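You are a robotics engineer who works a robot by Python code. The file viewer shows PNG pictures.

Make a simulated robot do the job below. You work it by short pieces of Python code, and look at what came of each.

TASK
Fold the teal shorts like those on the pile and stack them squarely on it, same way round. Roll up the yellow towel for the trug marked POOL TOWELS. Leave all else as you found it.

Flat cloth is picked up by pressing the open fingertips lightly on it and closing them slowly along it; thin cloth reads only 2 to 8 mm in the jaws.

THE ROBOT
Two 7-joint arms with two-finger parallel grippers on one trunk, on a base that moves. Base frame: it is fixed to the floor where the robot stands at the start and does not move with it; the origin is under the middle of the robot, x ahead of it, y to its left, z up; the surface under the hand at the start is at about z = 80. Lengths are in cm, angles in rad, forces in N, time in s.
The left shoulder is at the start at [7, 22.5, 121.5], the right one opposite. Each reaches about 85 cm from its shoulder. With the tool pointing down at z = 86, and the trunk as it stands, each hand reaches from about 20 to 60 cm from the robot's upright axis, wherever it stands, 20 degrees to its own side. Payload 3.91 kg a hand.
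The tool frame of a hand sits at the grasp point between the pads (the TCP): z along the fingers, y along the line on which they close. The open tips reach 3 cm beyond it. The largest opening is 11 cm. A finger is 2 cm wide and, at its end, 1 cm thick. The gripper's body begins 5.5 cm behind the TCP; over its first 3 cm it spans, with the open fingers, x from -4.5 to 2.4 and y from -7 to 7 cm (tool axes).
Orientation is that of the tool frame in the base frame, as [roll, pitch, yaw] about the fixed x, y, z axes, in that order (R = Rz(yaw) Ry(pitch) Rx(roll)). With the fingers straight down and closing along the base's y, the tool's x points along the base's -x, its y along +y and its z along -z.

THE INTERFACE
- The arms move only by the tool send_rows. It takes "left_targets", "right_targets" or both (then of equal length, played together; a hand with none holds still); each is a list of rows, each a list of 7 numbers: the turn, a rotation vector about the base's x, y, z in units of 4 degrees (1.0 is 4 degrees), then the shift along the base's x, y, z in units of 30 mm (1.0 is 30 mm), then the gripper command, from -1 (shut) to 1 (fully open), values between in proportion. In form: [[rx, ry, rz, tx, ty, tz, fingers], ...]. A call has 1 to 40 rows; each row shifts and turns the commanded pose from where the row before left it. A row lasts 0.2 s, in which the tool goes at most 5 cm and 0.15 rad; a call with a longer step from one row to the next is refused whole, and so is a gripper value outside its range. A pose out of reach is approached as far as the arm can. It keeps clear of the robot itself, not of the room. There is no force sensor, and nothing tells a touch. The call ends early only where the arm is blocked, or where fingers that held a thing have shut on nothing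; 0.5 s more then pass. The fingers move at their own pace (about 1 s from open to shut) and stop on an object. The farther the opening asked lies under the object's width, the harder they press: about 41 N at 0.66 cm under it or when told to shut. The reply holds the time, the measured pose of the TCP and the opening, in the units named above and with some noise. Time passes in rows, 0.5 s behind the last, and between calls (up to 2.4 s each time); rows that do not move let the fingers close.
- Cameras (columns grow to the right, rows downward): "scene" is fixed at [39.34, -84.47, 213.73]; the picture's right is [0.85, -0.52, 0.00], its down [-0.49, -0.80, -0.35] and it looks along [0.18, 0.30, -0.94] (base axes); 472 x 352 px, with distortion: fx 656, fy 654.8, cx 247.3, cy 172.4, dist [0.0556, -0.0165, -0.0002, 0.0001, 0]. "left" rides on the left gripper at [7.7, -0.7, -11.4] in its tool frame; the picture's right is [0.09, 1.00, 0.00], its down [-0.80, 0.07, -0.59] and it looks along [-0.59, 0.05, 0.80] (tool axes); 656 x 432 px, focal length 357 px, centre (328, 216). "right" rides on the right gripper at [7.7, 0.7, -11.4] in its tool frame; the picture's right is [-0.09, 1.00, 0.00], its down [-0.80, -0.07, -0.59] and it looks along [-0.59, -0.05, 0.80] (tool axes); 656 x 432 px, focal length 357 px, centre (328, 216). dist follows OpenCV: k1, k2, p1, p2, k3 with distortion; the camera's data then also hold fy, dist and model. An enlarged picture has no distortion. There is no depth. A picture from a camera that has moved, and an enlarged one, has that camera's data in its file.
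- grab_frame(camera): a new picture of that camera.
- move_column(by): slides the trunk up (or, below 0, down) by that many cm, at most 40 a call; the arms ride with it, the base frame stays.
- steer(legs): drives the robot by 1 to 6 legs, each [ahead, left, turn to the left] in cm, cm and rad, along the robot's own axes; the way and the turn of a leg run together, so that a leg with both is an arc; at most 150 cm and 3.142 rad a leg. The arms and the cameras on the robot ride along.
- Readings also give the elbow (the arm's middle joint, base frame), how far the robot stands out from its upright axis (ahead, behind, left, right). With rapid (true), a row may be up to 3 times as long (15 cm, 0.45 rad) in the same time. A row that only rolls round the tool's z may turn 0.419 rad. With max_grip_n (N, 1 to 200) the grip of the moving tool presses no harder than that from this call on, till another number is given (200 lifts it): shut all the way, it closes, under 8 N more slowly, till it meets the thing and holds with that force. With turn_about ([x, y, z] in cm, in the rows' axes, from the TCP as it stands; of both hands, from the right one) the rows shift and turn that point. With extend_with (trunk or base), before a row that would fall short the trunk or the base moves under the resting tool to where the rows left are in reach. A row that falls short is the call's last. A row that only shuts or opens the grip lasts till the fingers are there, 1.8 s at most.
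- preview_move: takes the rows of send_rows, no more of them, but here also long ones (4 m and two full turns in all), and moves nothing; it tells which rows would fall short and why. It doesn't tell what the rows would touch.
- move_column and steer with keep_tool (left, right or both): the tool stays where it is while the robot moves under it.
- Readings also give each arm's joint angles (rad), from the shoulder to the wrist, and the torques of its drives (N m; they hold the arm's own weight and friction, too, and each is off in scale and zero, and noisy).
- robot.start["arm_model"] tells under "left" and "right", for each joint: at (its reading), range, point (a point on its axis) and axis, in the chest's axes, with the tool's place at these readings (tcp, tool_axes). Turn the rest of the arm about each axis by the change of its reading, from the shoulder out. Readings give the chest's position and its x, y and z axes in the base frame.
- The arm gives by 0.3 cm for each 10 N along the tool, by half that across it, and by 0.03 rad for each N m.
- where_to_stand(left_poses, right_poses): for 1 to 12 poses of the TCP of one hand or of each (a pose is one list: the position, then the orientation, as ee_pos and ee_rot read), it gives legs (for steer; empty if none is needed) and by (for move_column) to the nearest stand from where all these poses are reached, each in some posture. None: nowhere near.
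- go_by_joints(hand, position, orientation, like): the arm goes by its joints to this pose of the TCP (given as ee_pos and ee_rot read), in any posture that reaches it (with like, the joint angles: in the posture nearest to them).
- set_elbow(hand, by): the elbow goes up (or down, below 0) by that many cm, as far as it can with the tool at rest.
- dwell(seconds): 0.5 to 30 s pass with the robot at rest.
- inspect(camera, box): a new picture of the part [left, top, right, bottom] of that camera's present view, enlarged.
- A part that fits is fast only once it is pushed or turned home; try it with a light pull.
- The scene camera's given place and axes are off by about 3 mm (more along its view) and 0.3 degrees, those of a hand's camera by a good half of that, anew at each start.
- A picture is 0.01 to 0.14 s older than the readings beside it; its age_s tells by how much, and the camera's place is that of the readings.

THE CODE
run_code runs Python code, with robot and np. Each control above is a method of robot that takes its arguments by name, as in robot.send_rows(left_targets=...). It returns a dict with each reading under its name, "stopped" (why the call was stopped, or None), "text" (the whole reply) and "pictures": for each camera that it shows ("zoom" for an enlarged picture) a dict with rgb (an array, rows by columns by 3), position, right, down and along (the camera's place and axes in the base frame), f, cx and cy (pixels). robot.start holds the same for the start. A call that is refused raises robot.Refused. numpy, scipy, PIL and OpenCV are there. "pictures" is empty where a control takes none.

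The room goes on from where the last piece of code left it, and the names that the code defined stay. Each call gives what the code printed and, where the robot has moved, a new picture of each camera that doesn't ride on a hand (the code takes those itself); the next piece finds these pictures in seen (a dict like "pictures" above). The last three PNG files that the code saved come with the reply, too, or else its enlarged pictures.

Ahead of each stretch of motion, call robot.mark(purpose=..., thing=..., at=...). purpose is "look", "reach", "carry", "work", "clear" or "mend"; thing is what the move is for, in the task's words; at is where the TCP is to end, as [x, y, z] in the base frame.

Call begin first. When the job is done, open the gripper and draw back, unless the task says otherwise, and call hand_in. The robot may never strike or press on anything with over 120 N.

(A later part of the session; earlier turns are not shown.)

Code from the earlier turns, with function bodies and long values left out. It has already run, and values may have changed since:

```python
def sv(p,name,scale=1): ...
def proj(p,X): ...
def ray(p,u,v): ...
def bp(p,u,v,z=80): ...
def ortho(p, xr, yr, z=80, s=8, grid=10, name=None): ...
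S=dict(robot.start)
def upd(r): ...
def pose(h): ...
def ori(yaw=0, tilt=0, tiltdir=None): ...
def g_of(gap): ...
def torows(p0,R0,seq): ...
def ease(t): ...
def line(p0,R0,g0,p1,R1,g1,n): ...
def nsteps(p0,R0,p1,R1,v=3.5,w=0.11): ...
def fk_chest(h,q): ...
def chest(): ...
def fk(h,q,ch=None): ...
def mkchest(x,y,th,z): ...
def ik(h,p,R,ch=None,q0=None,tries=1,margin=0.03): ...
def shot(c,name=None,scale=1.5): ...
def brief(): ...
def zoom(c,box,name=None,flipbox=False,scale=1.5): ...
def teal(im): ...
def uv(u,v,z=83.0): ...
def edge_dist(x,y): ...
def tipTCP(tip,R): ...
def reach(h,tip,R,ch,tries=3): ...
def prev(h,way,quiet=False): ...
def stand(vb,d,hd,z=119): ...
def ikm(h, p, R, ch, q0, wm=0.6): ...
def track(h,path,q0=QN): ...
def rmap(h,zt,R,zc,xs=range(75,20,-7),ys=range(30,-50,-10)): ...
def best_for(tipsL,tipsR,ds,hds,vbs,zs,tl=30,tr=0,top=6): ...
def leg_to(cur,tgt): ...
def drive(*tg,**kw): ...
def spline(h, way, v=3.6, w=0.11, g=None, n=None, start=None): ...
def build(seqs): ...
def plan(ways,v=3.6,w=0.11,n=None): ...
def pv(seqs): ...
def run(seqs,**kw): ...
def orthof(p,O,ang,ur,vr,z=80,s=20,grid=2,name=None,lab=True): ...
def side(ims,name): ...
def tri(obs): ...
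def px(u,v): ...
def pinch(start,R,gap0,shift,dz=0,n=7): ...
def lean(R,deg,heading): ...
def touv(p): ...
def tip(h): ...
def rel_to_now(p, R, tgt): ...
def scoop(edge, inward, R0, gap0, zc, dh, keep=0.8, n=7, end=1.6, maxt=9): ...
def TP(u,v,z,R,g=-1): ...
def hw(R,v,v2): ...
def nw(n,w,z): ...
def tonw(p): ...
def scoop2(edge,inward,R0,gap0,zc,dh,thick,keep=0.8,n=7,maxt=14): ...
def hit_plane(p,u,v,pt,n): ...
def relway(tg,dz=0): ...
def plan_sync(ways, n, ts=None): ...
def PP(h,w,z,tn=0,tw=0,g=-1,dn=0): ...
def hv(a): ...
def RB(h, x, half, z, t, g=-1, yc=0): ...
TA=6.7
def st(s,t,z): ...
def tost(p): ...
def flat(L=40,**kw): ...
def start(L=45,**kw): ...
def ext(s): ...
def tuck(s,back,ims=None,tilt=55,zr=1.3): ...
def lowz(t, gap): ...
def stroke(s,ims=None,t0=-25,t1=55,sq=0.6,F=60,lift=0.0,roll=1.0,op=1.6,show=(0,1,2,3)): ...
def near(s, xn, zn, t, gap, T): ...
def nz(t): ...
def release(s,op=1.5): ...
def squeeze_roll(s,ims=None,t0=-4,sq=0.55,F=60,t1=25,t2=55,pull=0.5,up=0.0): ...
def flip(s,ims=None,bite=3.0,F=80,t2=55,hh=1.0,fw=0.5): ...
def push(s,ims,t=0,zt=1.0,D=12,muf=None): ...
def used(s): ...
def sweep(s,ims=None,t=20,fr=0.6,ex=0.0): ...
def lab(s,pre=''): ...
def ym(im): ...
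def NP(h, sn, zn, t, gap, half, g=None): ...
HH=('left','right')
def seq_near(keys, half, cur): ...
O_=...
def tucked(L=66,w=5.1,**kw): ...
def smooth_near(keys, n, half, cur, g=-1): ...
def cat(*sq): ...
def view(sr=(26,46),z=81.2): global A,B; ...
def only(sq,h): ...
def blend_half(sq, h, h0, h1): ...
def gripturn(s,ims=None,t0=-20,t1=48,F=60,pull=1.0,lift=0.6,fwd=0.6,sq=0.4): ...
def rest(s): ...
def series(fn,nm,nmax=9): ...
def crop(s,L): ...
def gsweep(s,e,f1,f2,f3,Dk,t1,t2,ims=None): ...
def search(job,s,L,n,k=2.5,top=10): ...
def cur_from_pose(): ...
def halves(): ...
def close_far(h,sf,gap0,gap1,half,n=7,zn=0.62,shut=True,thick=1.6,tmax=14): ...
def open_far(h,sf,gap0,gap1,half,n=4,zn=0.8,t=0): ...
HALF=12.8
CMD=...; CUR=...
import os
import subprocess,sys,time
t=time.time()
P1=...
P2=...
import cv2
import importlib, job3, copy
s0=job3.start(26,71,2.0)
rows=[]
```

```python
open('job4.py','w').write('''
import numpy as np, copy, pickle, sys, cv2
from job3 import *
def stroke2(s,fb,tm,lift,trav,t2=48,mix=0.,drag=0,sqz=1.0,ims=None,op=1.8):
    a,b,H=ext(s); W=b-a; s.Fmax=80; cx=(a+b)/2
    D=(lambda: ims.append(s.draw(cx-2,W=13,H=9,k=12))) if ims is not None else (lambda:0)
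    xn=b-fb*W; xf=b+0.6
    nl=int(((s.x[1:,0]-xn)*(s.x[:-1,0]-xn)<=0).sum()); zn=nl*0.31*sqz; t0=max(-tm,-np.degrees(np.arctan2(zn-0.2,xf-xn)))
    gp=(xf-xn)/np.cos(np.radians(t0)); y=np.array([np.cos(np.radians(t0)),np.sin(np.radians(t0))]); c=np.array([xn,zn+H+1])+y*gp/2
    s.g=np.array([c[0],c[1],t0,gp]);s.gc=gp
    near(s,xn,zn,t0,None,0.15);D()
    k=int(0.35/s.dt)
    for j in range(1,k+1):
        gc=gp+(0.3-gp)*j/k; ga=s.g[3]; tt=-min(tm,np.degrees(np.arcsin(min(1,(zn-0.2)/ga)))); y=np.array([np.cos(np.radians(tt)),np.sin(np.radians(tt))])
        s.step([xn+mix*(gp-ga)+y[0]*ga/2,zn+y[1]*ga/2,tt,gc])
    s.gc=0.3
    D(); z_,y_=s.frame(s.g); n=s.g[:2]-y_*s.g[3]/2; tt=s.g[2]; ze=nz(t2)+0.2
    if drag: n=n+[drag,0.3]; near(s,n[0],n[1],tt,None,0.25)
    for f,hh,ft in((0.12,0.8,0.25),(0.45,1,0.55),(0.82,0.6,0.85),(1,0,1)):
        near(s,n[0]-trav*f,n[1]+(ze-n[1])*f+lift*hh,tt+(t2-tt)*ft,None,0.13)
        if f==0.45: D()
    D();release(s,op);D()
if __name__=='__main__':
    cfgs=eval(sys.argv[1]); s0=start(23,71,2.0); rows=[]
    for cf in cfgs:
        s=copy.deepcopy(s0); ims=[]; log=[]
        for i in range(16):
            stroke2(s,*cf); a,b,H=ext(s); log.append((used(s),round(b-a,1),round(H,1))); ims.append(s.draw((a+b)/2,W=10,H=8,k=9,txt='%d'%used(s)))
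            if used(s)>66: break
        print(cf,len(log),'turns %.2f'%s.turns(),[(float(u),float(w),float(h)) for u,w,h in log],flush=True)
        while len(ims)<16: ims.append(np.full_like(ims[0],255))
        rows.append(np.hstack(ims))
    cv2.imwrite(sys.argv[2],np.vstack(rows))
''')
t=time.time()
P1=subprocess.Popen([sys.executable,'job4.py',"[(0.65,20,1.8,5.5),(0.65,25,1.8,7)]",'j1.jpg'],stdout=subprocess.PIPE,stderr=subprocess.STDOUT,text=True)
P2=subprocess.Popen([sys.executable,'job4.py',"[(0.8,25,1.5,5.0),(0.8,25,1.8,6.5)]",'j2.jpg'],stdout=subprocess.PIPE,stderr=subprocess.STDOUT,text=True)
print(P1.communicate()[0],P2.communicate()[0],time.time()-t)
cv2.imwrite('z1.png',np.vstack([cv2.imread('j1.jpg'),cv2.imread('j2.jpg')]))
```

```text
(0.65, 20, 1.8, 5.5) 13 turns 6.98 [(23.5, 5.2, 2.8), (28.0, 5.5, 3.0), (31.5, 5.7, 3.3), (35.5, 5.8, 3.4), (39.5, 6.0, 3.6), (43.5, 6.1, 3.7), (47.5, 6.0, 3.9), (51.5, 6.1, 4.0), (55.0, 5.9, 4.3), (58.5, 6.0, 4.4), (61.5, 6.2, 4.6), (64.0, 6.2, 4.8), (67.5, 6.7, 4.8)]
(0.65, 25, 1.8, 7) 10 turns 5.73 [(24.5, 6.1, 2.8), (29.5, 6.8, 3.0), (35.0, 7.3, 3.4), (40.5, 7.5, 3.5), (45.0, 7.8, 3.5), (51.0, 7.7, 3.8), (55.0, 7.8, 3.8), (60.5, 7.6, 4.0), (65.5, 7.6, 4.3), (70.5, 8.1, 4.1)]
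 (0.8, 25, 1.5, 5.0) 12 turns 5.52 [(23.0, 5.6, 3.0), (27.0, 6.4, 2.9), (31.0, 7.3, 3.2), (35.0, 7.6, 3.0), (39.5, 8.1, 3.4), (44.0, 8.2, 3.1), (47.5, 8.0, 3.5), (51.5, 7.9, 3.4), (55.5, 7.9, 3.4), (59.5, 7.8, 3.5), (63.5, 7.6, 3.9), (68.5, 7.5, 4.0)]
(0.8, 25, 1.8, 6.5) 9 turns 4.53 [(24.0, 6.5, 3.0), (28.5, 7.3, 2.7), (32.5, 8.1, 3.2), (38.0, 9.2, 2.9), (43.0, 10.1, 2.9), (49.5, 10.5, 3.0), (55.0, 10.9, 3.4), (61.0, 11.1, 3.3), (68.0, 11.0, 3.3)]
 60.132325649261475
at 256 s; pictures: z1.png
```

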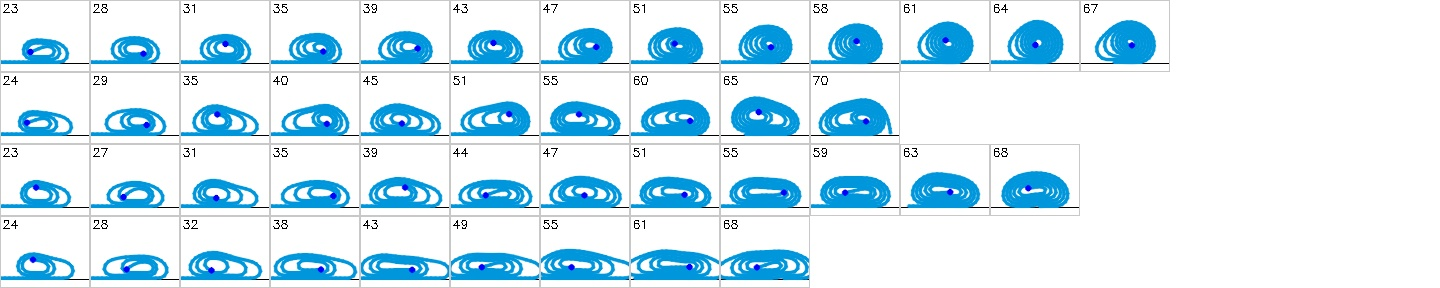

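```python
def two(x): return list(x) if hasattr(x,'__len__') else [x,x]
def grip_rows(b,bite,zn,tm,cur,half,mix=0.15,thick=1.3,clear=0.8,nd=4,nc=5):
    b=two(b);bite=two(bite);zn=two(zn); out={};nc_={}
    for j,h in enumerate(HH):
        xn=b[j]-bite[j]; run_=bite[j]+clear; t0=max(-tm,-np.degrees(np.arctan2(zn[j]-0.15,run_))); gp=run_/np.cos(np.radians(t0))
        from scipy.interpolate import PchipInterpolator
        K=np.array([cur[h],[xn,0.5*(cur[h][1]+zn[j])+0.3,t0,gp],[xn,zn[j],t0,gp]],float); f=PchipInterpolator([0,0.55,1],K)
        rows=[]; pg=cur[h][3]
        for i in range(1,nd+2):
            c=f(min(1,i/(nd+1))); rows.append(NP(h,c[0],c[1],c[2],pg if i<nd+1 else gp,half,g_of(c[3]))); pg=c[3]
        pg=gp
        for g_ in list(np.linspace(gp,thick-0.3,nc+1)[1:])+[0,0]:
            q=max(pg,thick); t=-min(tm,np.degrees(np.arcsin(min(1,(zn[j]-0.15)/q)))); c=[xn+mix*(gp-q),zn[j],t,q]
            rows.append(NP(h,*c,half,g_of(g_))); pg=g_
        out[h]=rows; nc_[h]=[float(x) for x in c]
    return out,nc_
def flip_rows(cur,send,half,lift=1.8,t2=48,ze=1.4,drag=None,n=10):
    send=two(send); x0=np.array([cur[h][0] for h in HH]); z0=np.array([cur[h][1] for h in HH]); t0=np.array([cur[h][2] for h in HH]); gp=[cur[h][3] for h in HH]
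    keys=[]
    if drag is not None:
        x0=np.array(two(drag),float); z0=z0+0.45
        s0,cur=smooth_near([(x0,z0,t0,gp)],4,half,cur)
    for f,hh,ft in((0.12,0.8,0.25),(0.45,1,0.55),(0.82,0.6,0.85),(1,0,1)):
        keys.append((x0+(np.array(send)-x0)*f,z0+(ze-z0)*f+lift*hh,t0+(t2-t0)*ft,gp))
    s1,c=smooth_near(keys,n,half,cur)
    return (cat(s0,s1) if drag is not None else s1),c
def release_rows(cur,half,hover,op=2.2,n=11):
    x=np.array([cur[h][0] for h in HH]); z=cur['left'][1]; t=cur['left'][2]; g=np.array([cur[h][3] for h in HH])
    s1,c=seq_near([(x-0.2,z,t,g+op-0.3,3),(x-0.4,z+0.1,t,g+op,1)],half,cur)
    hx,hz,ht,hg=hover
    s2,c=smooth_near([(x-2.8,z+2.4,t-2,g+op),(x-3.0,hz-0.2,26,(g+op+hg)/2),(np.array(two(hx)),hz,ht,hg)],n,half,c,g=None)
    return cat(s1,s2),c
def do(sq,purpose,c,**kw):
    global CMD,CUR
    if not pv(sq): raise RuntimeError('out of reach')
    robot.mark(purpose=purpose,thing='the yellow towel',at=[float(x) for x in sq[list(sq)[0]][-1][0]])
    r=run(sq,**kw); CMD={h:sq[h][-1][:2] for h in sq}; CUR=c
    if r['stopped']: CMD={}; CUR=cur_from_pose(); raise RuntimeError('stopped')
def gaps(): return [S[h+'_finger_gap'] for h in HH]
def corner(sq):
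    # nearest approach of the left gripper's body to the trug's wall
    m=[]
    for p,R,g in sq['left']:
        for y in(-7,7):
            q=p+R.apply([0,y,-5.5]); m.append((round(tost(q)[0],1),round(q[2]-80,1)))
    return max(m)
sq,c=grip_rows([44.1,44.6],[3.3,3.2],1.0,17,CUR,HALF); print(corner(sq),c)
do(sq,'reach',c)
view((28,52),81.5)
```

```text
(np.float64(51.6), np.float64(6.7)) {'left': [41.23307742357134, 1.0, -17.0, 1.3], 'right': [41.81839730191777, 1.0, -17.0, 1.3]}
preview: every row is in reach
left err [ 0.14 -0.09  0.36] rot 0.008 gap 1.27 q [1.468, 0.206, -2.063, 0.986, -1.281, 0.407, 0.794]
right err [0.13 0.09 0.51] rot 0.004 gap 0.91 q [1.457, 0.178, -2.053, 0.93, -1.306, 0.407, 0.764]
at 260 s; pictures: scene, l.png, r.png, o.png
```

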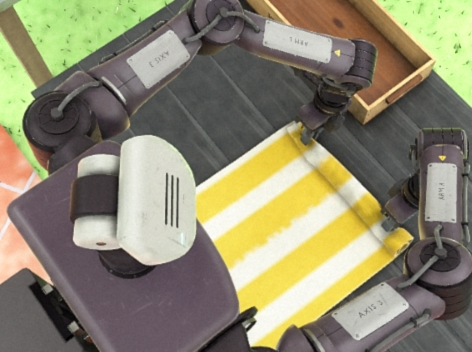

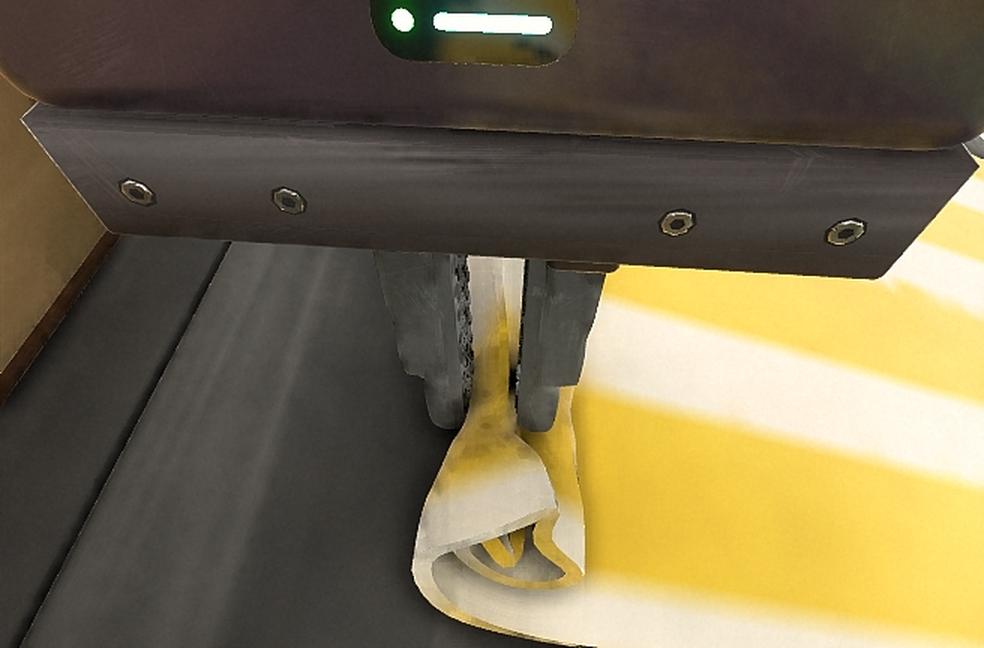

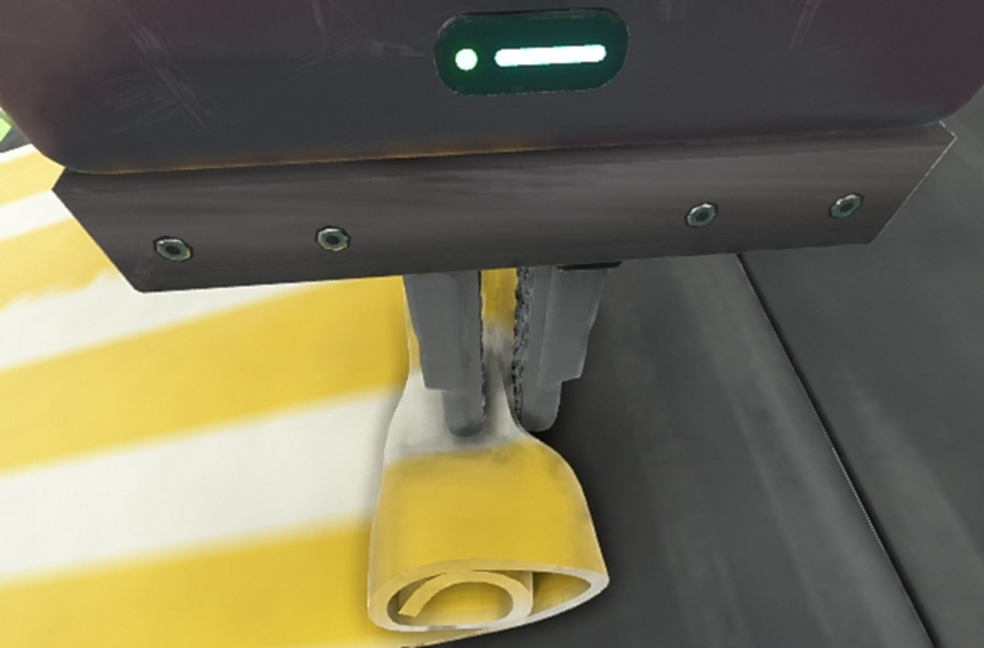

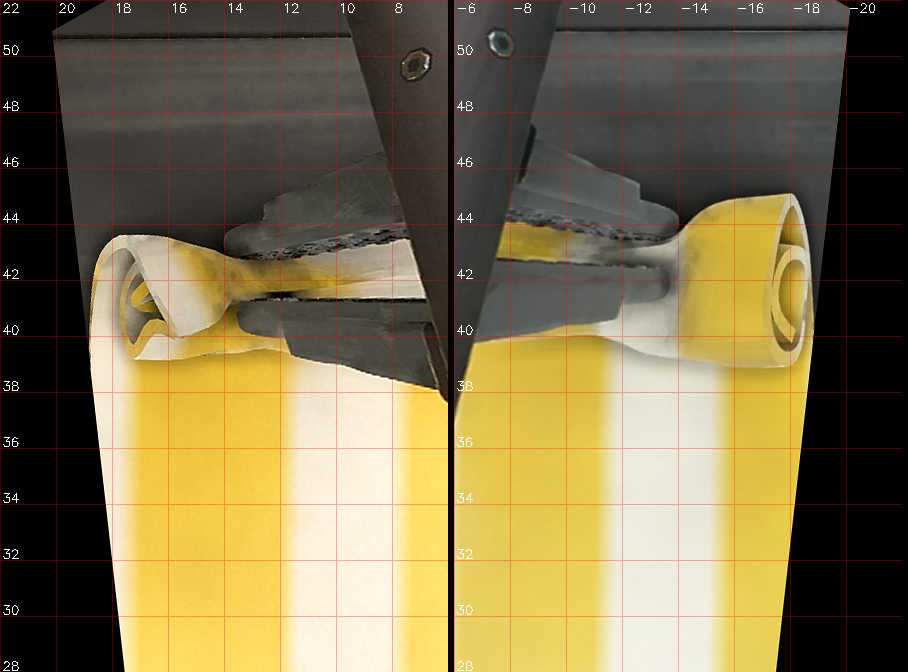

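```python
def sync_cur():
    # take the measured opening and the give of the arm into the running state
    for h in HH:
        g=S[h+'_finger_gap']; CUR[h][0]+=(CUR[h][3]-g)/2; CUR[h][3]=g; CUR[h][1]+=0.3
sync_cur()
sq,c=flip_rows(CUR,[35.7,36.1],HALF)
do(sq,'work',c); print(gaps())
A1=shot('left');B1=shot('right')
side([np.ascontiguousarray(A1['rgb'][::-1,::-1][150:,130:530]),np.ascontiguousarray(B1['rgb'][::-1,::-1][150:,130:530])],'e.png')
if min(gaps())>0.4:
    for h in HH: CUR[h][3]=S[h+'_finger_gap']
    sq,c=release_rows(CUR,HALF,(35.3,5.6,-8,5.2)); do(sq,'reach',c)
    A=shot('left');B=shot('right')
    side([orthof(A,O_,TA,(28,48),(6,22),z=81.5,s=28),orthof(B,O_,TA,(28,48),(-22,-6),z=81.5,s=28)],'o.png')
```

```text
preview: every row is in reach
left err [-0.01  0.01  0.09] rot 0.004 gap 1.07 q [1.532, 0.482, -2.506, 2.063, -0.288, -1.237, 1.073]
right err [ 0.03 -0.03  0.16] rot 0.007 gap 0.73 q [1.529, 0.483, -2.505, 2.053, -0.264, -1.232, 1.049]
[1.07, 0.73]
preview: every row is in reach
left err [0.09 0.03 0.02] rot 0.004 gap 5.12 q [1.529, 0.487, -1.902, 1.529, -1.285, 0.094, 1.047]
right err [0.04 0.02 0.02] rot 0.002 gap 5.25 q [1.517, 0.482, -1.887, 1.525, -1.299, 0.084, 1.042]
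at 267 s; pictures: scene, e.png, o.png
```

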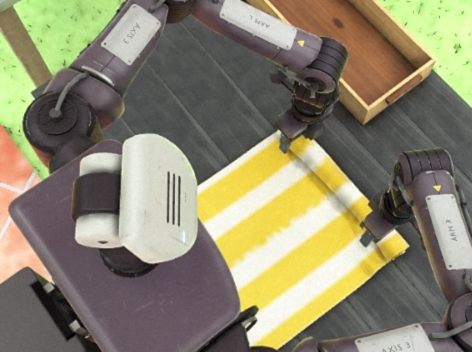

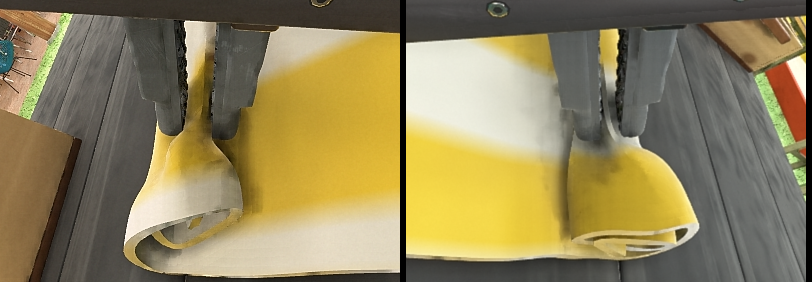

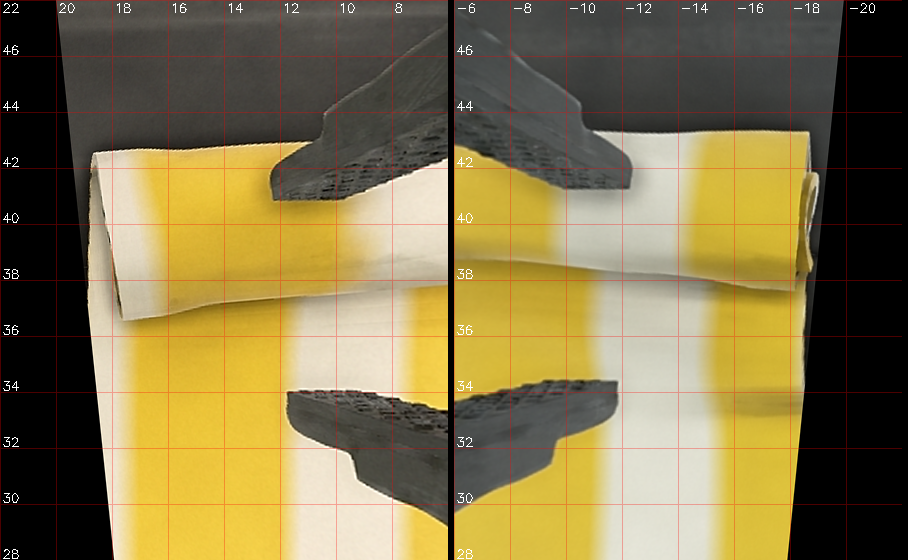

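```python
print(sorted(os.listdir('pics'))[-12:])
side([orthof(A1,O_,TA,(28,48),(6,22),z=82,s=28),orthof(B1,O_,TA,(28,48),(-22,-6),z=82,s=28)],'o2.png')
def endview(name='e.png'):
    a=zoom('left',[300,440,700,648],flipbox=True)['rgb'][::-1,::-1]; b=zoom('right',[300,440,700,648],flipbox=True)['rgb'][::-1,::-1]
    side([np.ascontiguousarray(a),np.ascontiguousarray(b)],name)
A=shot('left','l.png');B=shot('right','r.png')
```

```text
['391_scene.json', '391_scene.png', '394_left.json', '394_left.png', '395_right.json', '395_right.png', '398_left.json', '398_left.png', '399_right.json', '399_right.png', '400_scene.json', '400_scene.png']
at 267 s; pictures: o2.png, l.png, r.png
```

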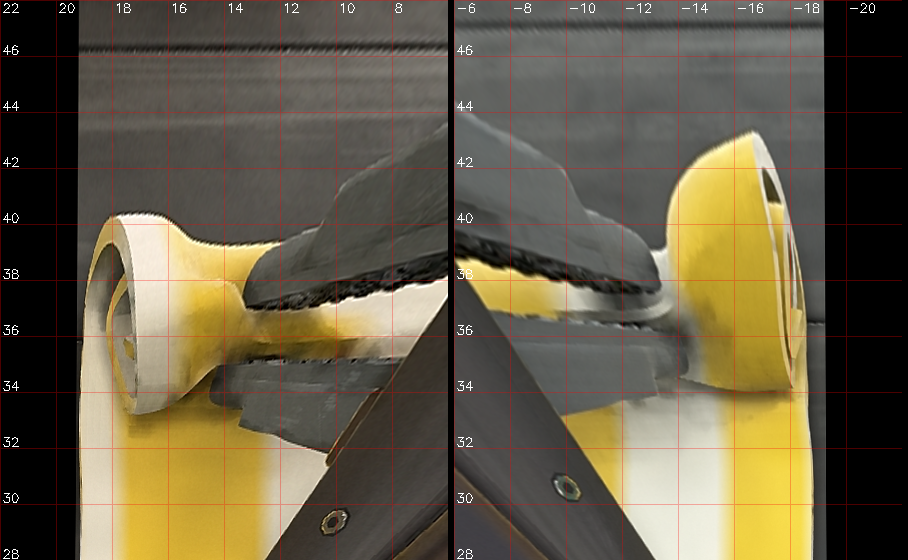

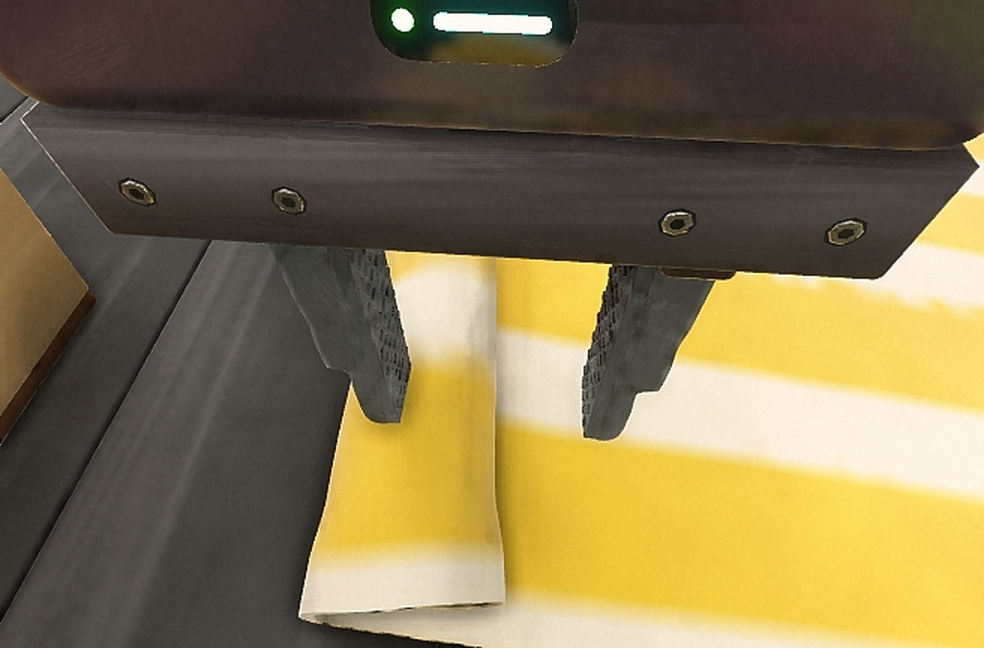

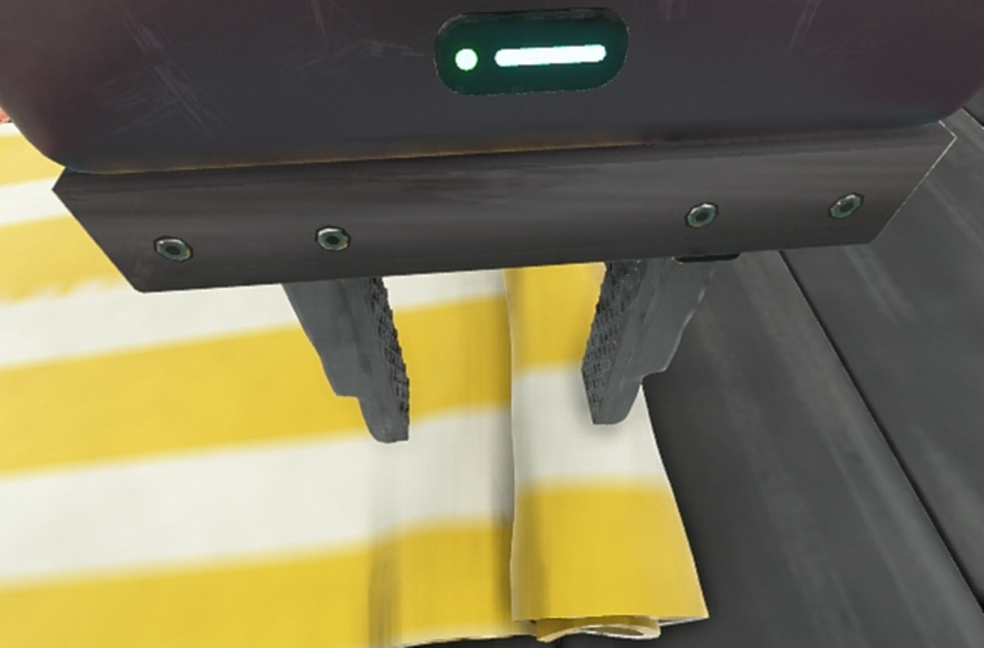

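```python
def release_rows(cur,half,hover,op=1.5,n=12,back=3.2):
    x=np.array([cur[h][0] for h in HH]); z=cur['left'][1]; t=cur['left'][2]; g=np.array([cur[h][3] for h in HH])
    s1,c=seq_near([(x-0.1,z,t,g+op-0.3,2),(x-0.5,z,t,g+op,1)],half,cur)
    hx,hz,ht,hg=hover
    s2,c=smooth_near([(x-back*0.7,z+0.1,t-1,g+op),(x-back-0.3,z+1.6,t-8,g+op+0.3),(x-back+0.6,hz-0.6,20,(g+op+hg)/2),(np.array(two(hx)),hz,ht,hg)],n,half,c,g=None)
    return cat(s1,s2),c
def strip(name='e.png'):
    global A1,B1
    A1=shot('left');B1=shot('right')
    return np.hstack([A1['rgb'][::-1,::-1][150:,130:530],B1['rgb'][::-1,::-1][150:,130:530]])
def look(sr=(26,48),z=81.5):
    global A,B
    A=shot('left');B=shot('right')
    side([orthof(A,O_,TA,sr,(2,22),z=z,s=24),orthof(B,O_,TA,sr,(-22,-2),z=z,s=24)],'o.png')
from PIL import Image
H0=HALF; HALF=11.0
sq,c=grip_rows([43.0,43.3],[3.5,3.4],1.15,19,CUR,HALF,nd=5); print(corner(sq),c)
for h in HH:
    s_=blend_half({h:sq[h][:4]},h,H0,HALF); sq[h][:4]=s_[h]
do(sq,'reach',c); im=[strip()]; print(gaps())
if min(gaps())>0.6:
    sync_cur()
    sq,c=flip_rows(CUR,33.8,HALF,lift=2.2,t2=47,drag=41.4,n=11); print(corner(sq))
    do(sq,'work',c); print(gaps()); im.append(strip())
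    side([orthof(A1,O_,TA,(26,48),(2,22),z=82,s=24),orthof(B1,O_,TA,(26,48),(-22,-2),z=82,s=24)],'o2.png')
Image.fromarray(np.vstack(im)).save('e.png')
```

```text
(np.float64(50.5), np.float64(6.4)) {'left': [39.96721220163932, 1.15, -19.0, 1.3], 'right': [40.352610994347685, 1.15, -19.0, 1.3]}
preview: every row is in reach
left err [ 0.18 -0.05  0.33] rot 0.005 gap 1.14 q [1.473, 0.166, -2.082, 0.995, -1.285, 0.445, 0.834]
right err [0.18 0.12 0.26] rot 0.006 gap 1.22 q [1.463, 0.136, -2.086, 0.935, -1.302, 0.463, 0.803]
[1.14, 1.22]
(np.float64(51.3), np.float64(7.5))
preview: every row is in reach
left err [ 0.01 -0.02  0.14] rot 0.002 gap 0.78 q [1.464, 0.438, -2.388, 2.068, -0.602, -1.279, 1.312]
right err [-0.08 -0.03  0.16] rot 0.003 gap 1.14 q [1.471, 0.436, -2.391, 2.072, -0.592, -1.272, 1.311]
[0.78, 1.14]
at 275 s; pictures: scene, o2.png, e.png
```

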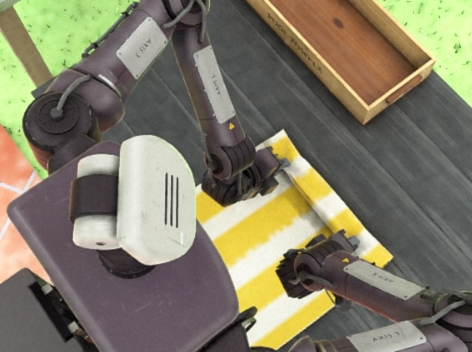

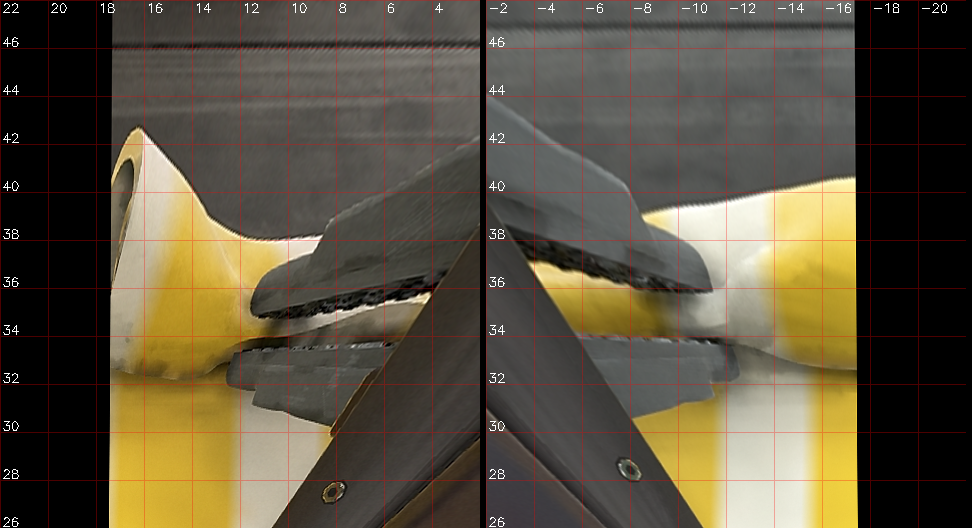

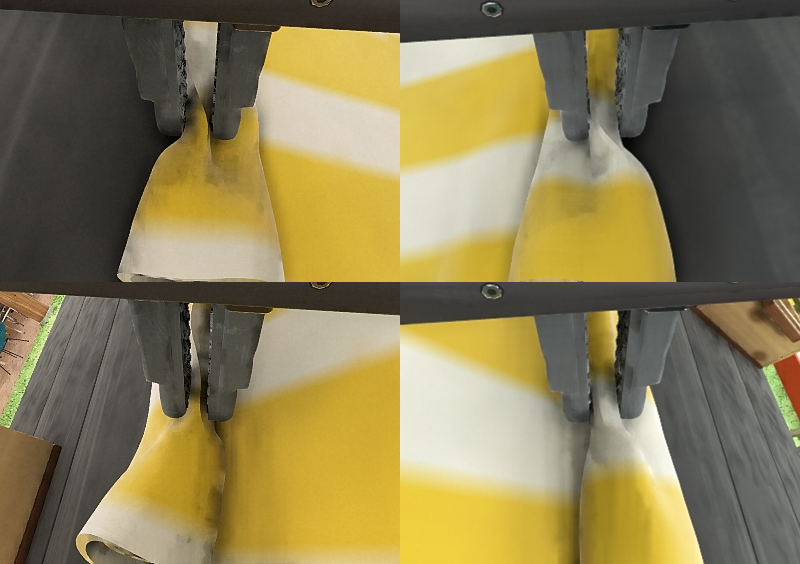

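```python
for h in HH: CUR[h][3]=S[h+'_finger_gap']
sq,c=release_rows(CUR,HALF,(34.5,6.0,-8,5.2))
# watch the tube as the fingers leave it
ok=pv(sq)
if not ok:
    sq,c=release_rows(CUR,HALF,(34.5,6.0,-8,5.2),back=2.6)
do(sq,'reach',c); look()
```

```text
preview: every row is in reach
preview: every row is in reach
left err [ 0.07 -0.01  0.07] rot 0.005 gap 5.17 q [1.573, 0.445, -1.95, 1.569, -1.248, 0.122, 1.121]
right err [0.05 0.11 0.06] rot 0.003 gap 5.04 q [1.578, 0.433, -1.958, 1.562, -1.244, 0.133, 1.122]
at 278 s; pictures: scene, o.png
```

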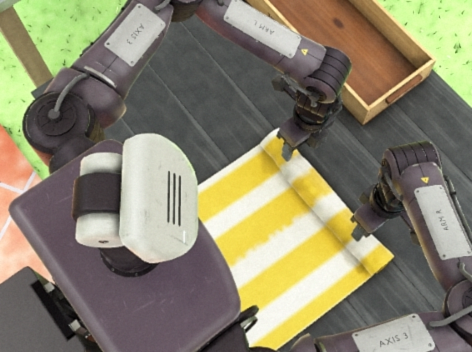

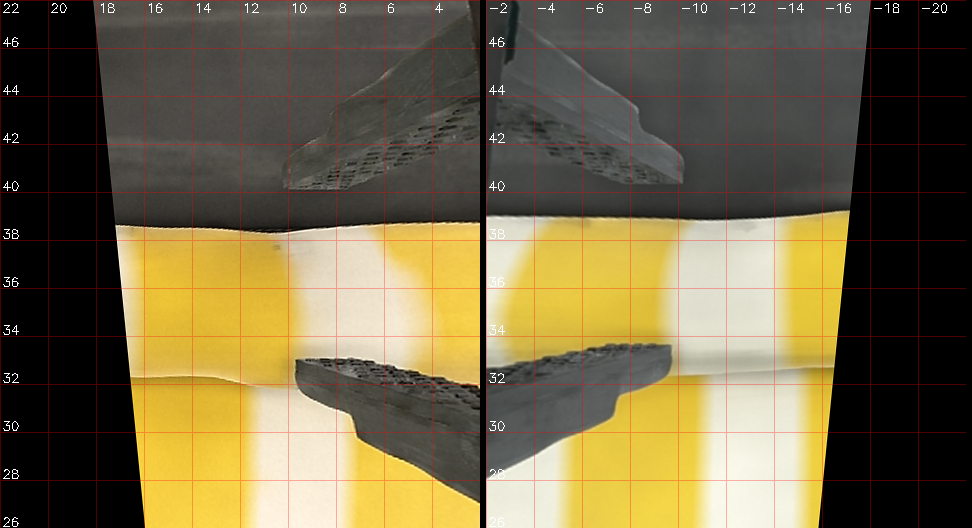

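```python
def rear(p,sg,z=81.6,tt=(10.8,12.5)):
    # the roll's far edge: where the bright cloth ends, seen from the hand camera
    out=[]
    for t in np.linspace(*tt,5):
        ss=np.arange(30,48,0.05); P=np.array([st(s,sg*t,z) for s in ss]); d=P-np.array(p['position'])
        zc=d@np.array(p['along']); u=p['cx']+p['f']*(d@np.array(p['right']))/zc; v=p['cy']+p['f']*(d@np.array(p['down']))/zc
        im=p['rgb'].astype(float); ok=(u>0)&(u<im.shape[1]-1)&(v>0)&(v<im.shape[0]-1)
        val=np.where(ok,im[np.clip(v.round().astype(int),0,im.shape[0]-1),np.clip(u.round().astype(int),0,im.shape[1]-1),0],0)
        out.append(ss[np.nonzero(val>150)[0].max()])
    return float(np.median(out))
def rears(): return [round(rear(A,1),2),round(rear(B,-1),2)]
def cycle(bite,zn,D,send=33.8,tm=20,lift=2.2,ze=1.4,thick=1.3,hover=(34.6,6.0,-8,5.2),b=None,mix=0.15,t2=47):
    b=b or rears(); print('rear',b)
    sq,c=grip_rows(b,bite,zn,tm,CUR,HALF,thick=thick,mix=mix); off=np.array([b[j]-c[h][0] for j,h in enumerate(HH)])
    do(sq,'reach',c); im=[strip()]; print(gaps())
    if min(gaps())>0.6:
        sync_cur(); dr=send+D-off; print('drag to',dr,'from',[round(CUR[h][0],1) for h in HH])
        sq,c=flip_rows(CUR,send,HALF,lift=lift,t2=t2,drag=dr,n=11,ze=ze); k=corner(sq); print(k); assert k[0]<52.5
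        do(sq,'work',c); print(gaps()); im.append(strip())
        if min(gaps())>0.35:
            for h in HH: CUR[h][3]=S[h+'_finger_gap']
            sq,c=release_rows(CUR,HALF,hover); do(sq,'reach',c); look(); print('rear now',rears())
    Image.fromarray(np.vstack(im)).save('e.png')
cycle(3.7,1.3,10.6)
```

```text
rear [38.35, 38.8]
preview: every row is in reach
left err [ 0.06 -0.09  0.42] rot 0.006 gap 1.79 q [1.48, 0.291, -2.035, 1.265, -1.267, 0.353, 0.976]
right err [0.09 0.03 0.29] rot 0.007 gap 1.43 q [1.477, 0.269, -2.042, 1.223, -1.272, 0.37, 0.951]
[1.79, 1.43]
drag to [41.20169308 41.20169308] from [34.9, 35.5]
(np.float64(51.5), np.float64(7.3))
preview: every row is in reach
left err [ 0.02 -0.    0.12] rot 0.002 gap 1.17 q [1.484, 0.429, -2.398, 2.072, -0.607, -1.265, 1.333]
right err [ 0.02 -0.01  0.12] rot 0.006 gap 1.09 q [1.478, 0.417, -2.396, 2.066, -0.625, -1.267, 1.36]
[1.17, 1.09]
preview: every row is in reach
left err [0.03 0.02 0.08] rot 0.003 gap 5.15 q [1.567, 0.443, -1.944, 1.559, -1.253, 0.124, 1.115]
right err [ 0.01 -0.01  0.07] rot 0.006 gap 5.17 q [1.58, 0.435, -1.963, 1.559, -1.237, 0.138, 1.119]
rear now [37.7, 38.75]
at 289 s; pictures: scene, o.png, e.png
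```

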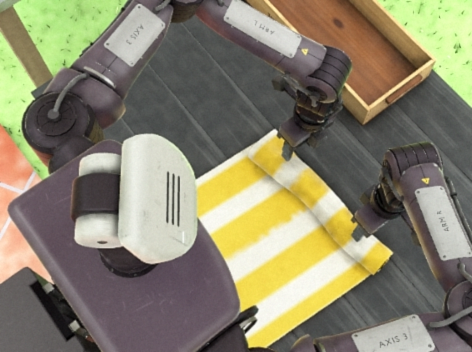

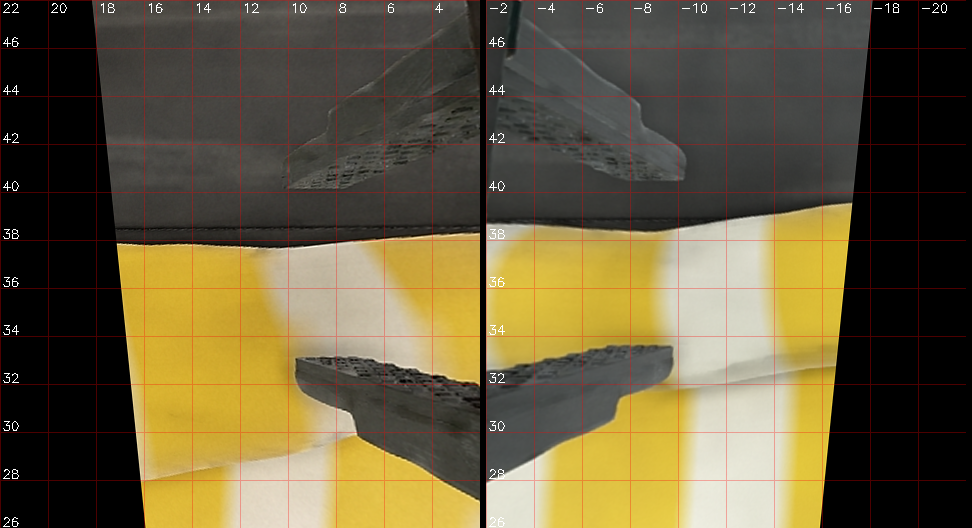

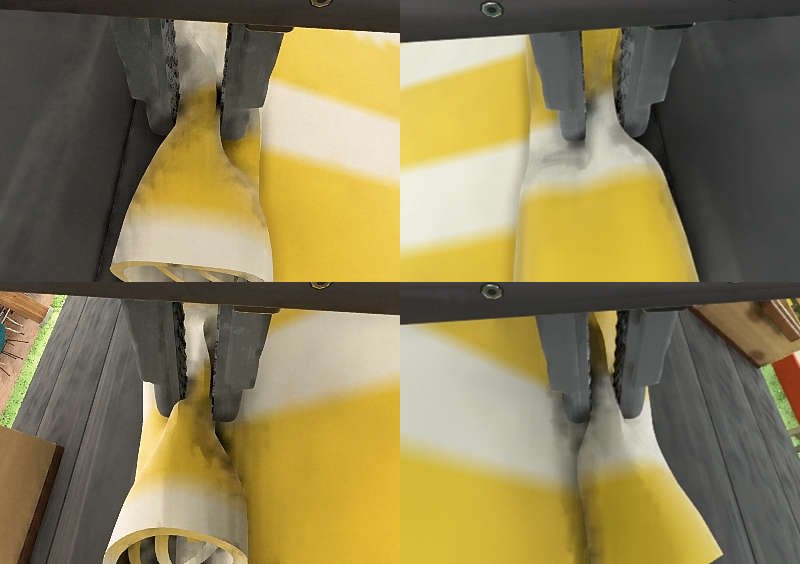

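```python
A=shot('left','l.png')
z=zoom('scene',[200,110,420,290],'z1.png')
print({k:(np.round(v,2) if k!='rgb' else v.shape) for k,v in z.items() if k in('rgb','position','f')})
orthof(z,O_,TA,(16,46),(-24,24),z=82,s=20,name='o.png');
```

```text
{'position': array([ 39.34, -84.47, 213.73]), 'f': np.float64(1278.1), 'rgb': (351, 472, 3)}
at 289 s; pictures: l.png, z1.png, o.png
```

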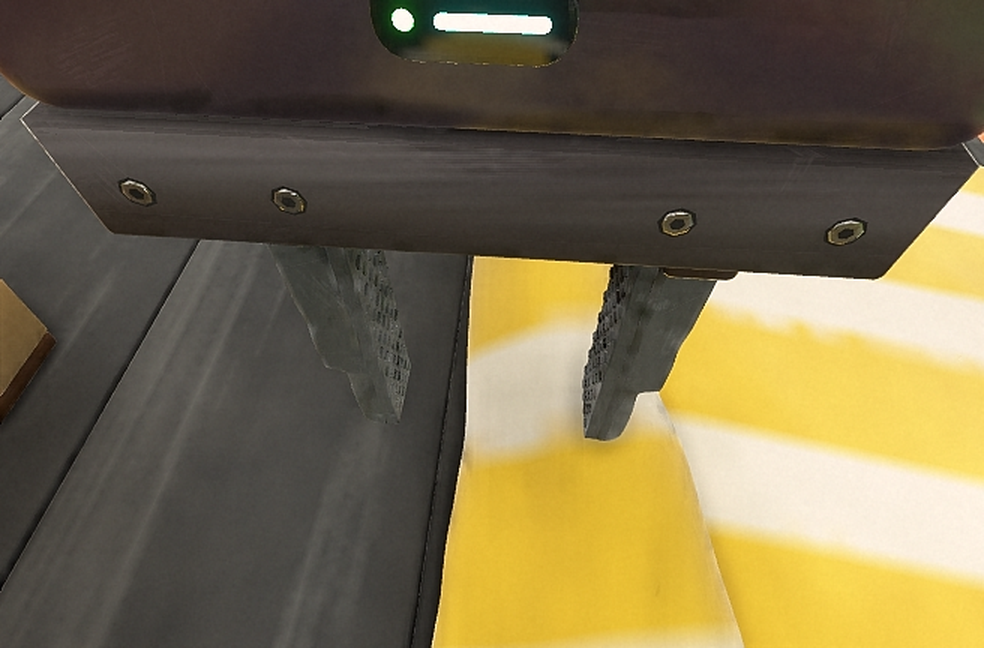

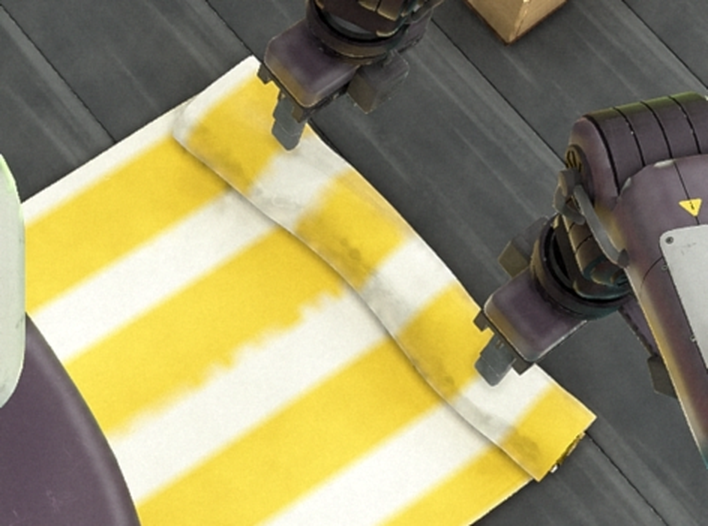

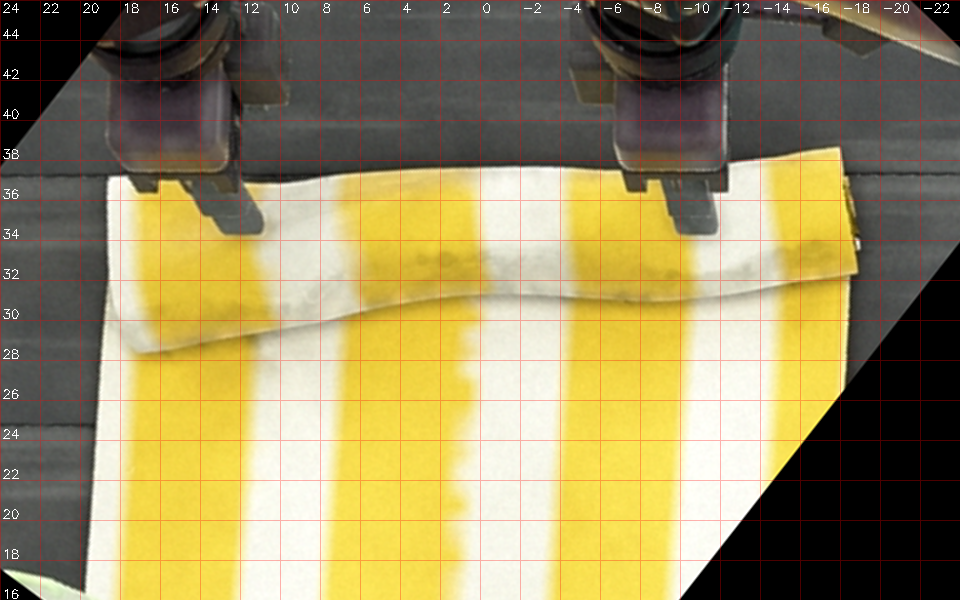

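```python
def flip_rows(cur,send,half,lift=1.8,t2=48,ze=1.4,drag=None,n=10,td=-9,nd=5):
    send=two(send); x0=np.array([cur[h][0] for h in HH]); z0=np.array([cur[h][1] for h in HH]); t0=np.array([cur[h][2] for h in HH]); gp=[cur[h][3] for h in HH]
    keys=[]
    if drag is not None:
        x0=np.array(two(drag),float); z0=z0+0.45; t0=np.array([td,td],float)
        s0,cur=smooth_near([(x0,z0,t0,gp)],nd,half,cur)
    for f,hh,ft in((0.12,0.8,0.25),(0.45,1,0.55),(0.82,0.6,0.85),(1,0,1)):
        keys.append((x0+(np.array(send)-x0)*f,z0+(ze-z0)*f+lift*hh,t0+(t2-t0)*ft,gp))
    s1,c=smooth_near(keys,n,half,cur)
    return (cat(s0,s1) if drag is not None else s1),c
def release_rows(cur,half,hover,op=2.0,n=12,back=4.2):
    x=np.array([cur[h][0] for h in HH]); z=cur['left'][1]; t=cur['left'][2]; g=np.array([cur[h][3] for h in HH]); op=np.array(two(op))
    s1,c=seq_near([(x-0.05,z,t,g+op-0.2,2),(x-0.3,z,t,g+op,2)],half,cur)
    hx,hz,ht,hg=hover
    s2,c=smooth_near([(x-back*0.7,z+0.1,t-1,g+op),(x-back-0.3,z+1.7,t-8,g+op+0.3),(x-back+0.6,hz-0.4,20,(g+op+hg)/2),(np.array(two(hx)),hz,ht,hg)],n,half,c,g=None)
    return cat(s1,s2),c
def trug_ok(sq):
    worst=-9
    for p,R,g in sq['left']:
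        q=p+R.apply([0,7,-5.5]); q2=p+R.apply([0,-7,-5.5]); q=q if tost(q)[0]>tost(q2)[0] else q2
        worst=max(worst,min(tost(q)[0]-53.5,87.7-q[2]))
    return round(-worst,1)
def cycle(bite,zn,D,send=35.8,tm=20,lift=2.2,ze=1.4,thick=1.3,hover=(36.4,6.8,-8,5.2),b=None,mix=0.15,t2=48,op=2.0,back=4.2,nd=5):
    b=b or rears(); print('rear',b)
    sq,c=grip_rows(b,bite,zn,tm,CUR,HALF,thick=thick,mix=mix,nd=5); off=np.array([b[j]-c[h][0] for j,h in enumerate(HH)]); assert trug_ok(sq)>0.8
    do(sq,'reach',c); im=[strip()]; print(gaps())
    if min(gaps())>0.6:
        sync_cur(); dr=np.array(two(send))+np.array(two(D))-off; print('drag to',dr,'from',[round(CUR[h][0],1) for h in HH])
        sq,c=flip_rows(CUR,send,HALF,lift=lift,t2=t2,drag=dr,n=10,ze=ze,nd=nd); k=trug_ok(sq); print('trug',k); assert k>0.8
        do(sq,'work',c); print(gaps()); im.append(strip())
        if min(gaps())>0.35:
            for h in HH: CUR[h][3]=S[h+'_finger_gap']
            sq,c=release_rows(CUR,HALF,hover,op=op,back=back); do(sq,'reach',c); look(); print('rear now',rears()); top()
    Image.fromarray(np.vstack(im)).save('e.png')
def top(sr=(14,46)):
    z=zoom('scene',[190,110,420,300]); orthof(z,O_,TA,sr,(-24,24),z=82,s=18,name='o2.png')
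cycle([4.1,3.8],1.4,[9.7,11.1],op=[2.3,2.0])
```

```text
rear [37.7, 38.75]
preview: every row is in reach
left err [ 0.21 -0.02  0.47] rot 0.009 gap 1.48 q [1.475, 0.323, -2.009, 1.318, -1.276, 0.323, 0.99]
right err [0.1  0.16 0.39] rot 0.007 gap 1.59 q [1.466, 0.29, -2.005, 1.244, -1.29, 0.337, 0.955]
[1.48, 1.59]
drag to [41.96353889 43.62002185] from [34.1, 35.3]
trug 2.6
preview: every row is in reach
left err [ 0.   -0.08  0.31] rot 0.013 gap 0.86 q [1.501, 0.419, -2.419, 2.032, -0.524, -1.251, 1.274]
right err [-0.08 -0.    0.2 ] rot 0.005 gap 1.17 q [1.494, 0.429, -2.41, 2.032, -0.51, -1.244, 1.239]
[0.86, 1.17]
preview: every row is in reach
left err [0.   0.   0.06] rot 0.004 gap 5.33 q [1.592, 0.41, -1.958, 1.491, -1.26, 0.171, 1.079]
right err [-0.03  0.   -0.01] rot 0.003 gap 5.07 q [1.592, 0.405, -1.958, 1.489, -1.257, 0.171, 1.077]
rear now [45.65, 46.05]
at 301 s; pictures: scene, o.png, o2.png, e.png
```

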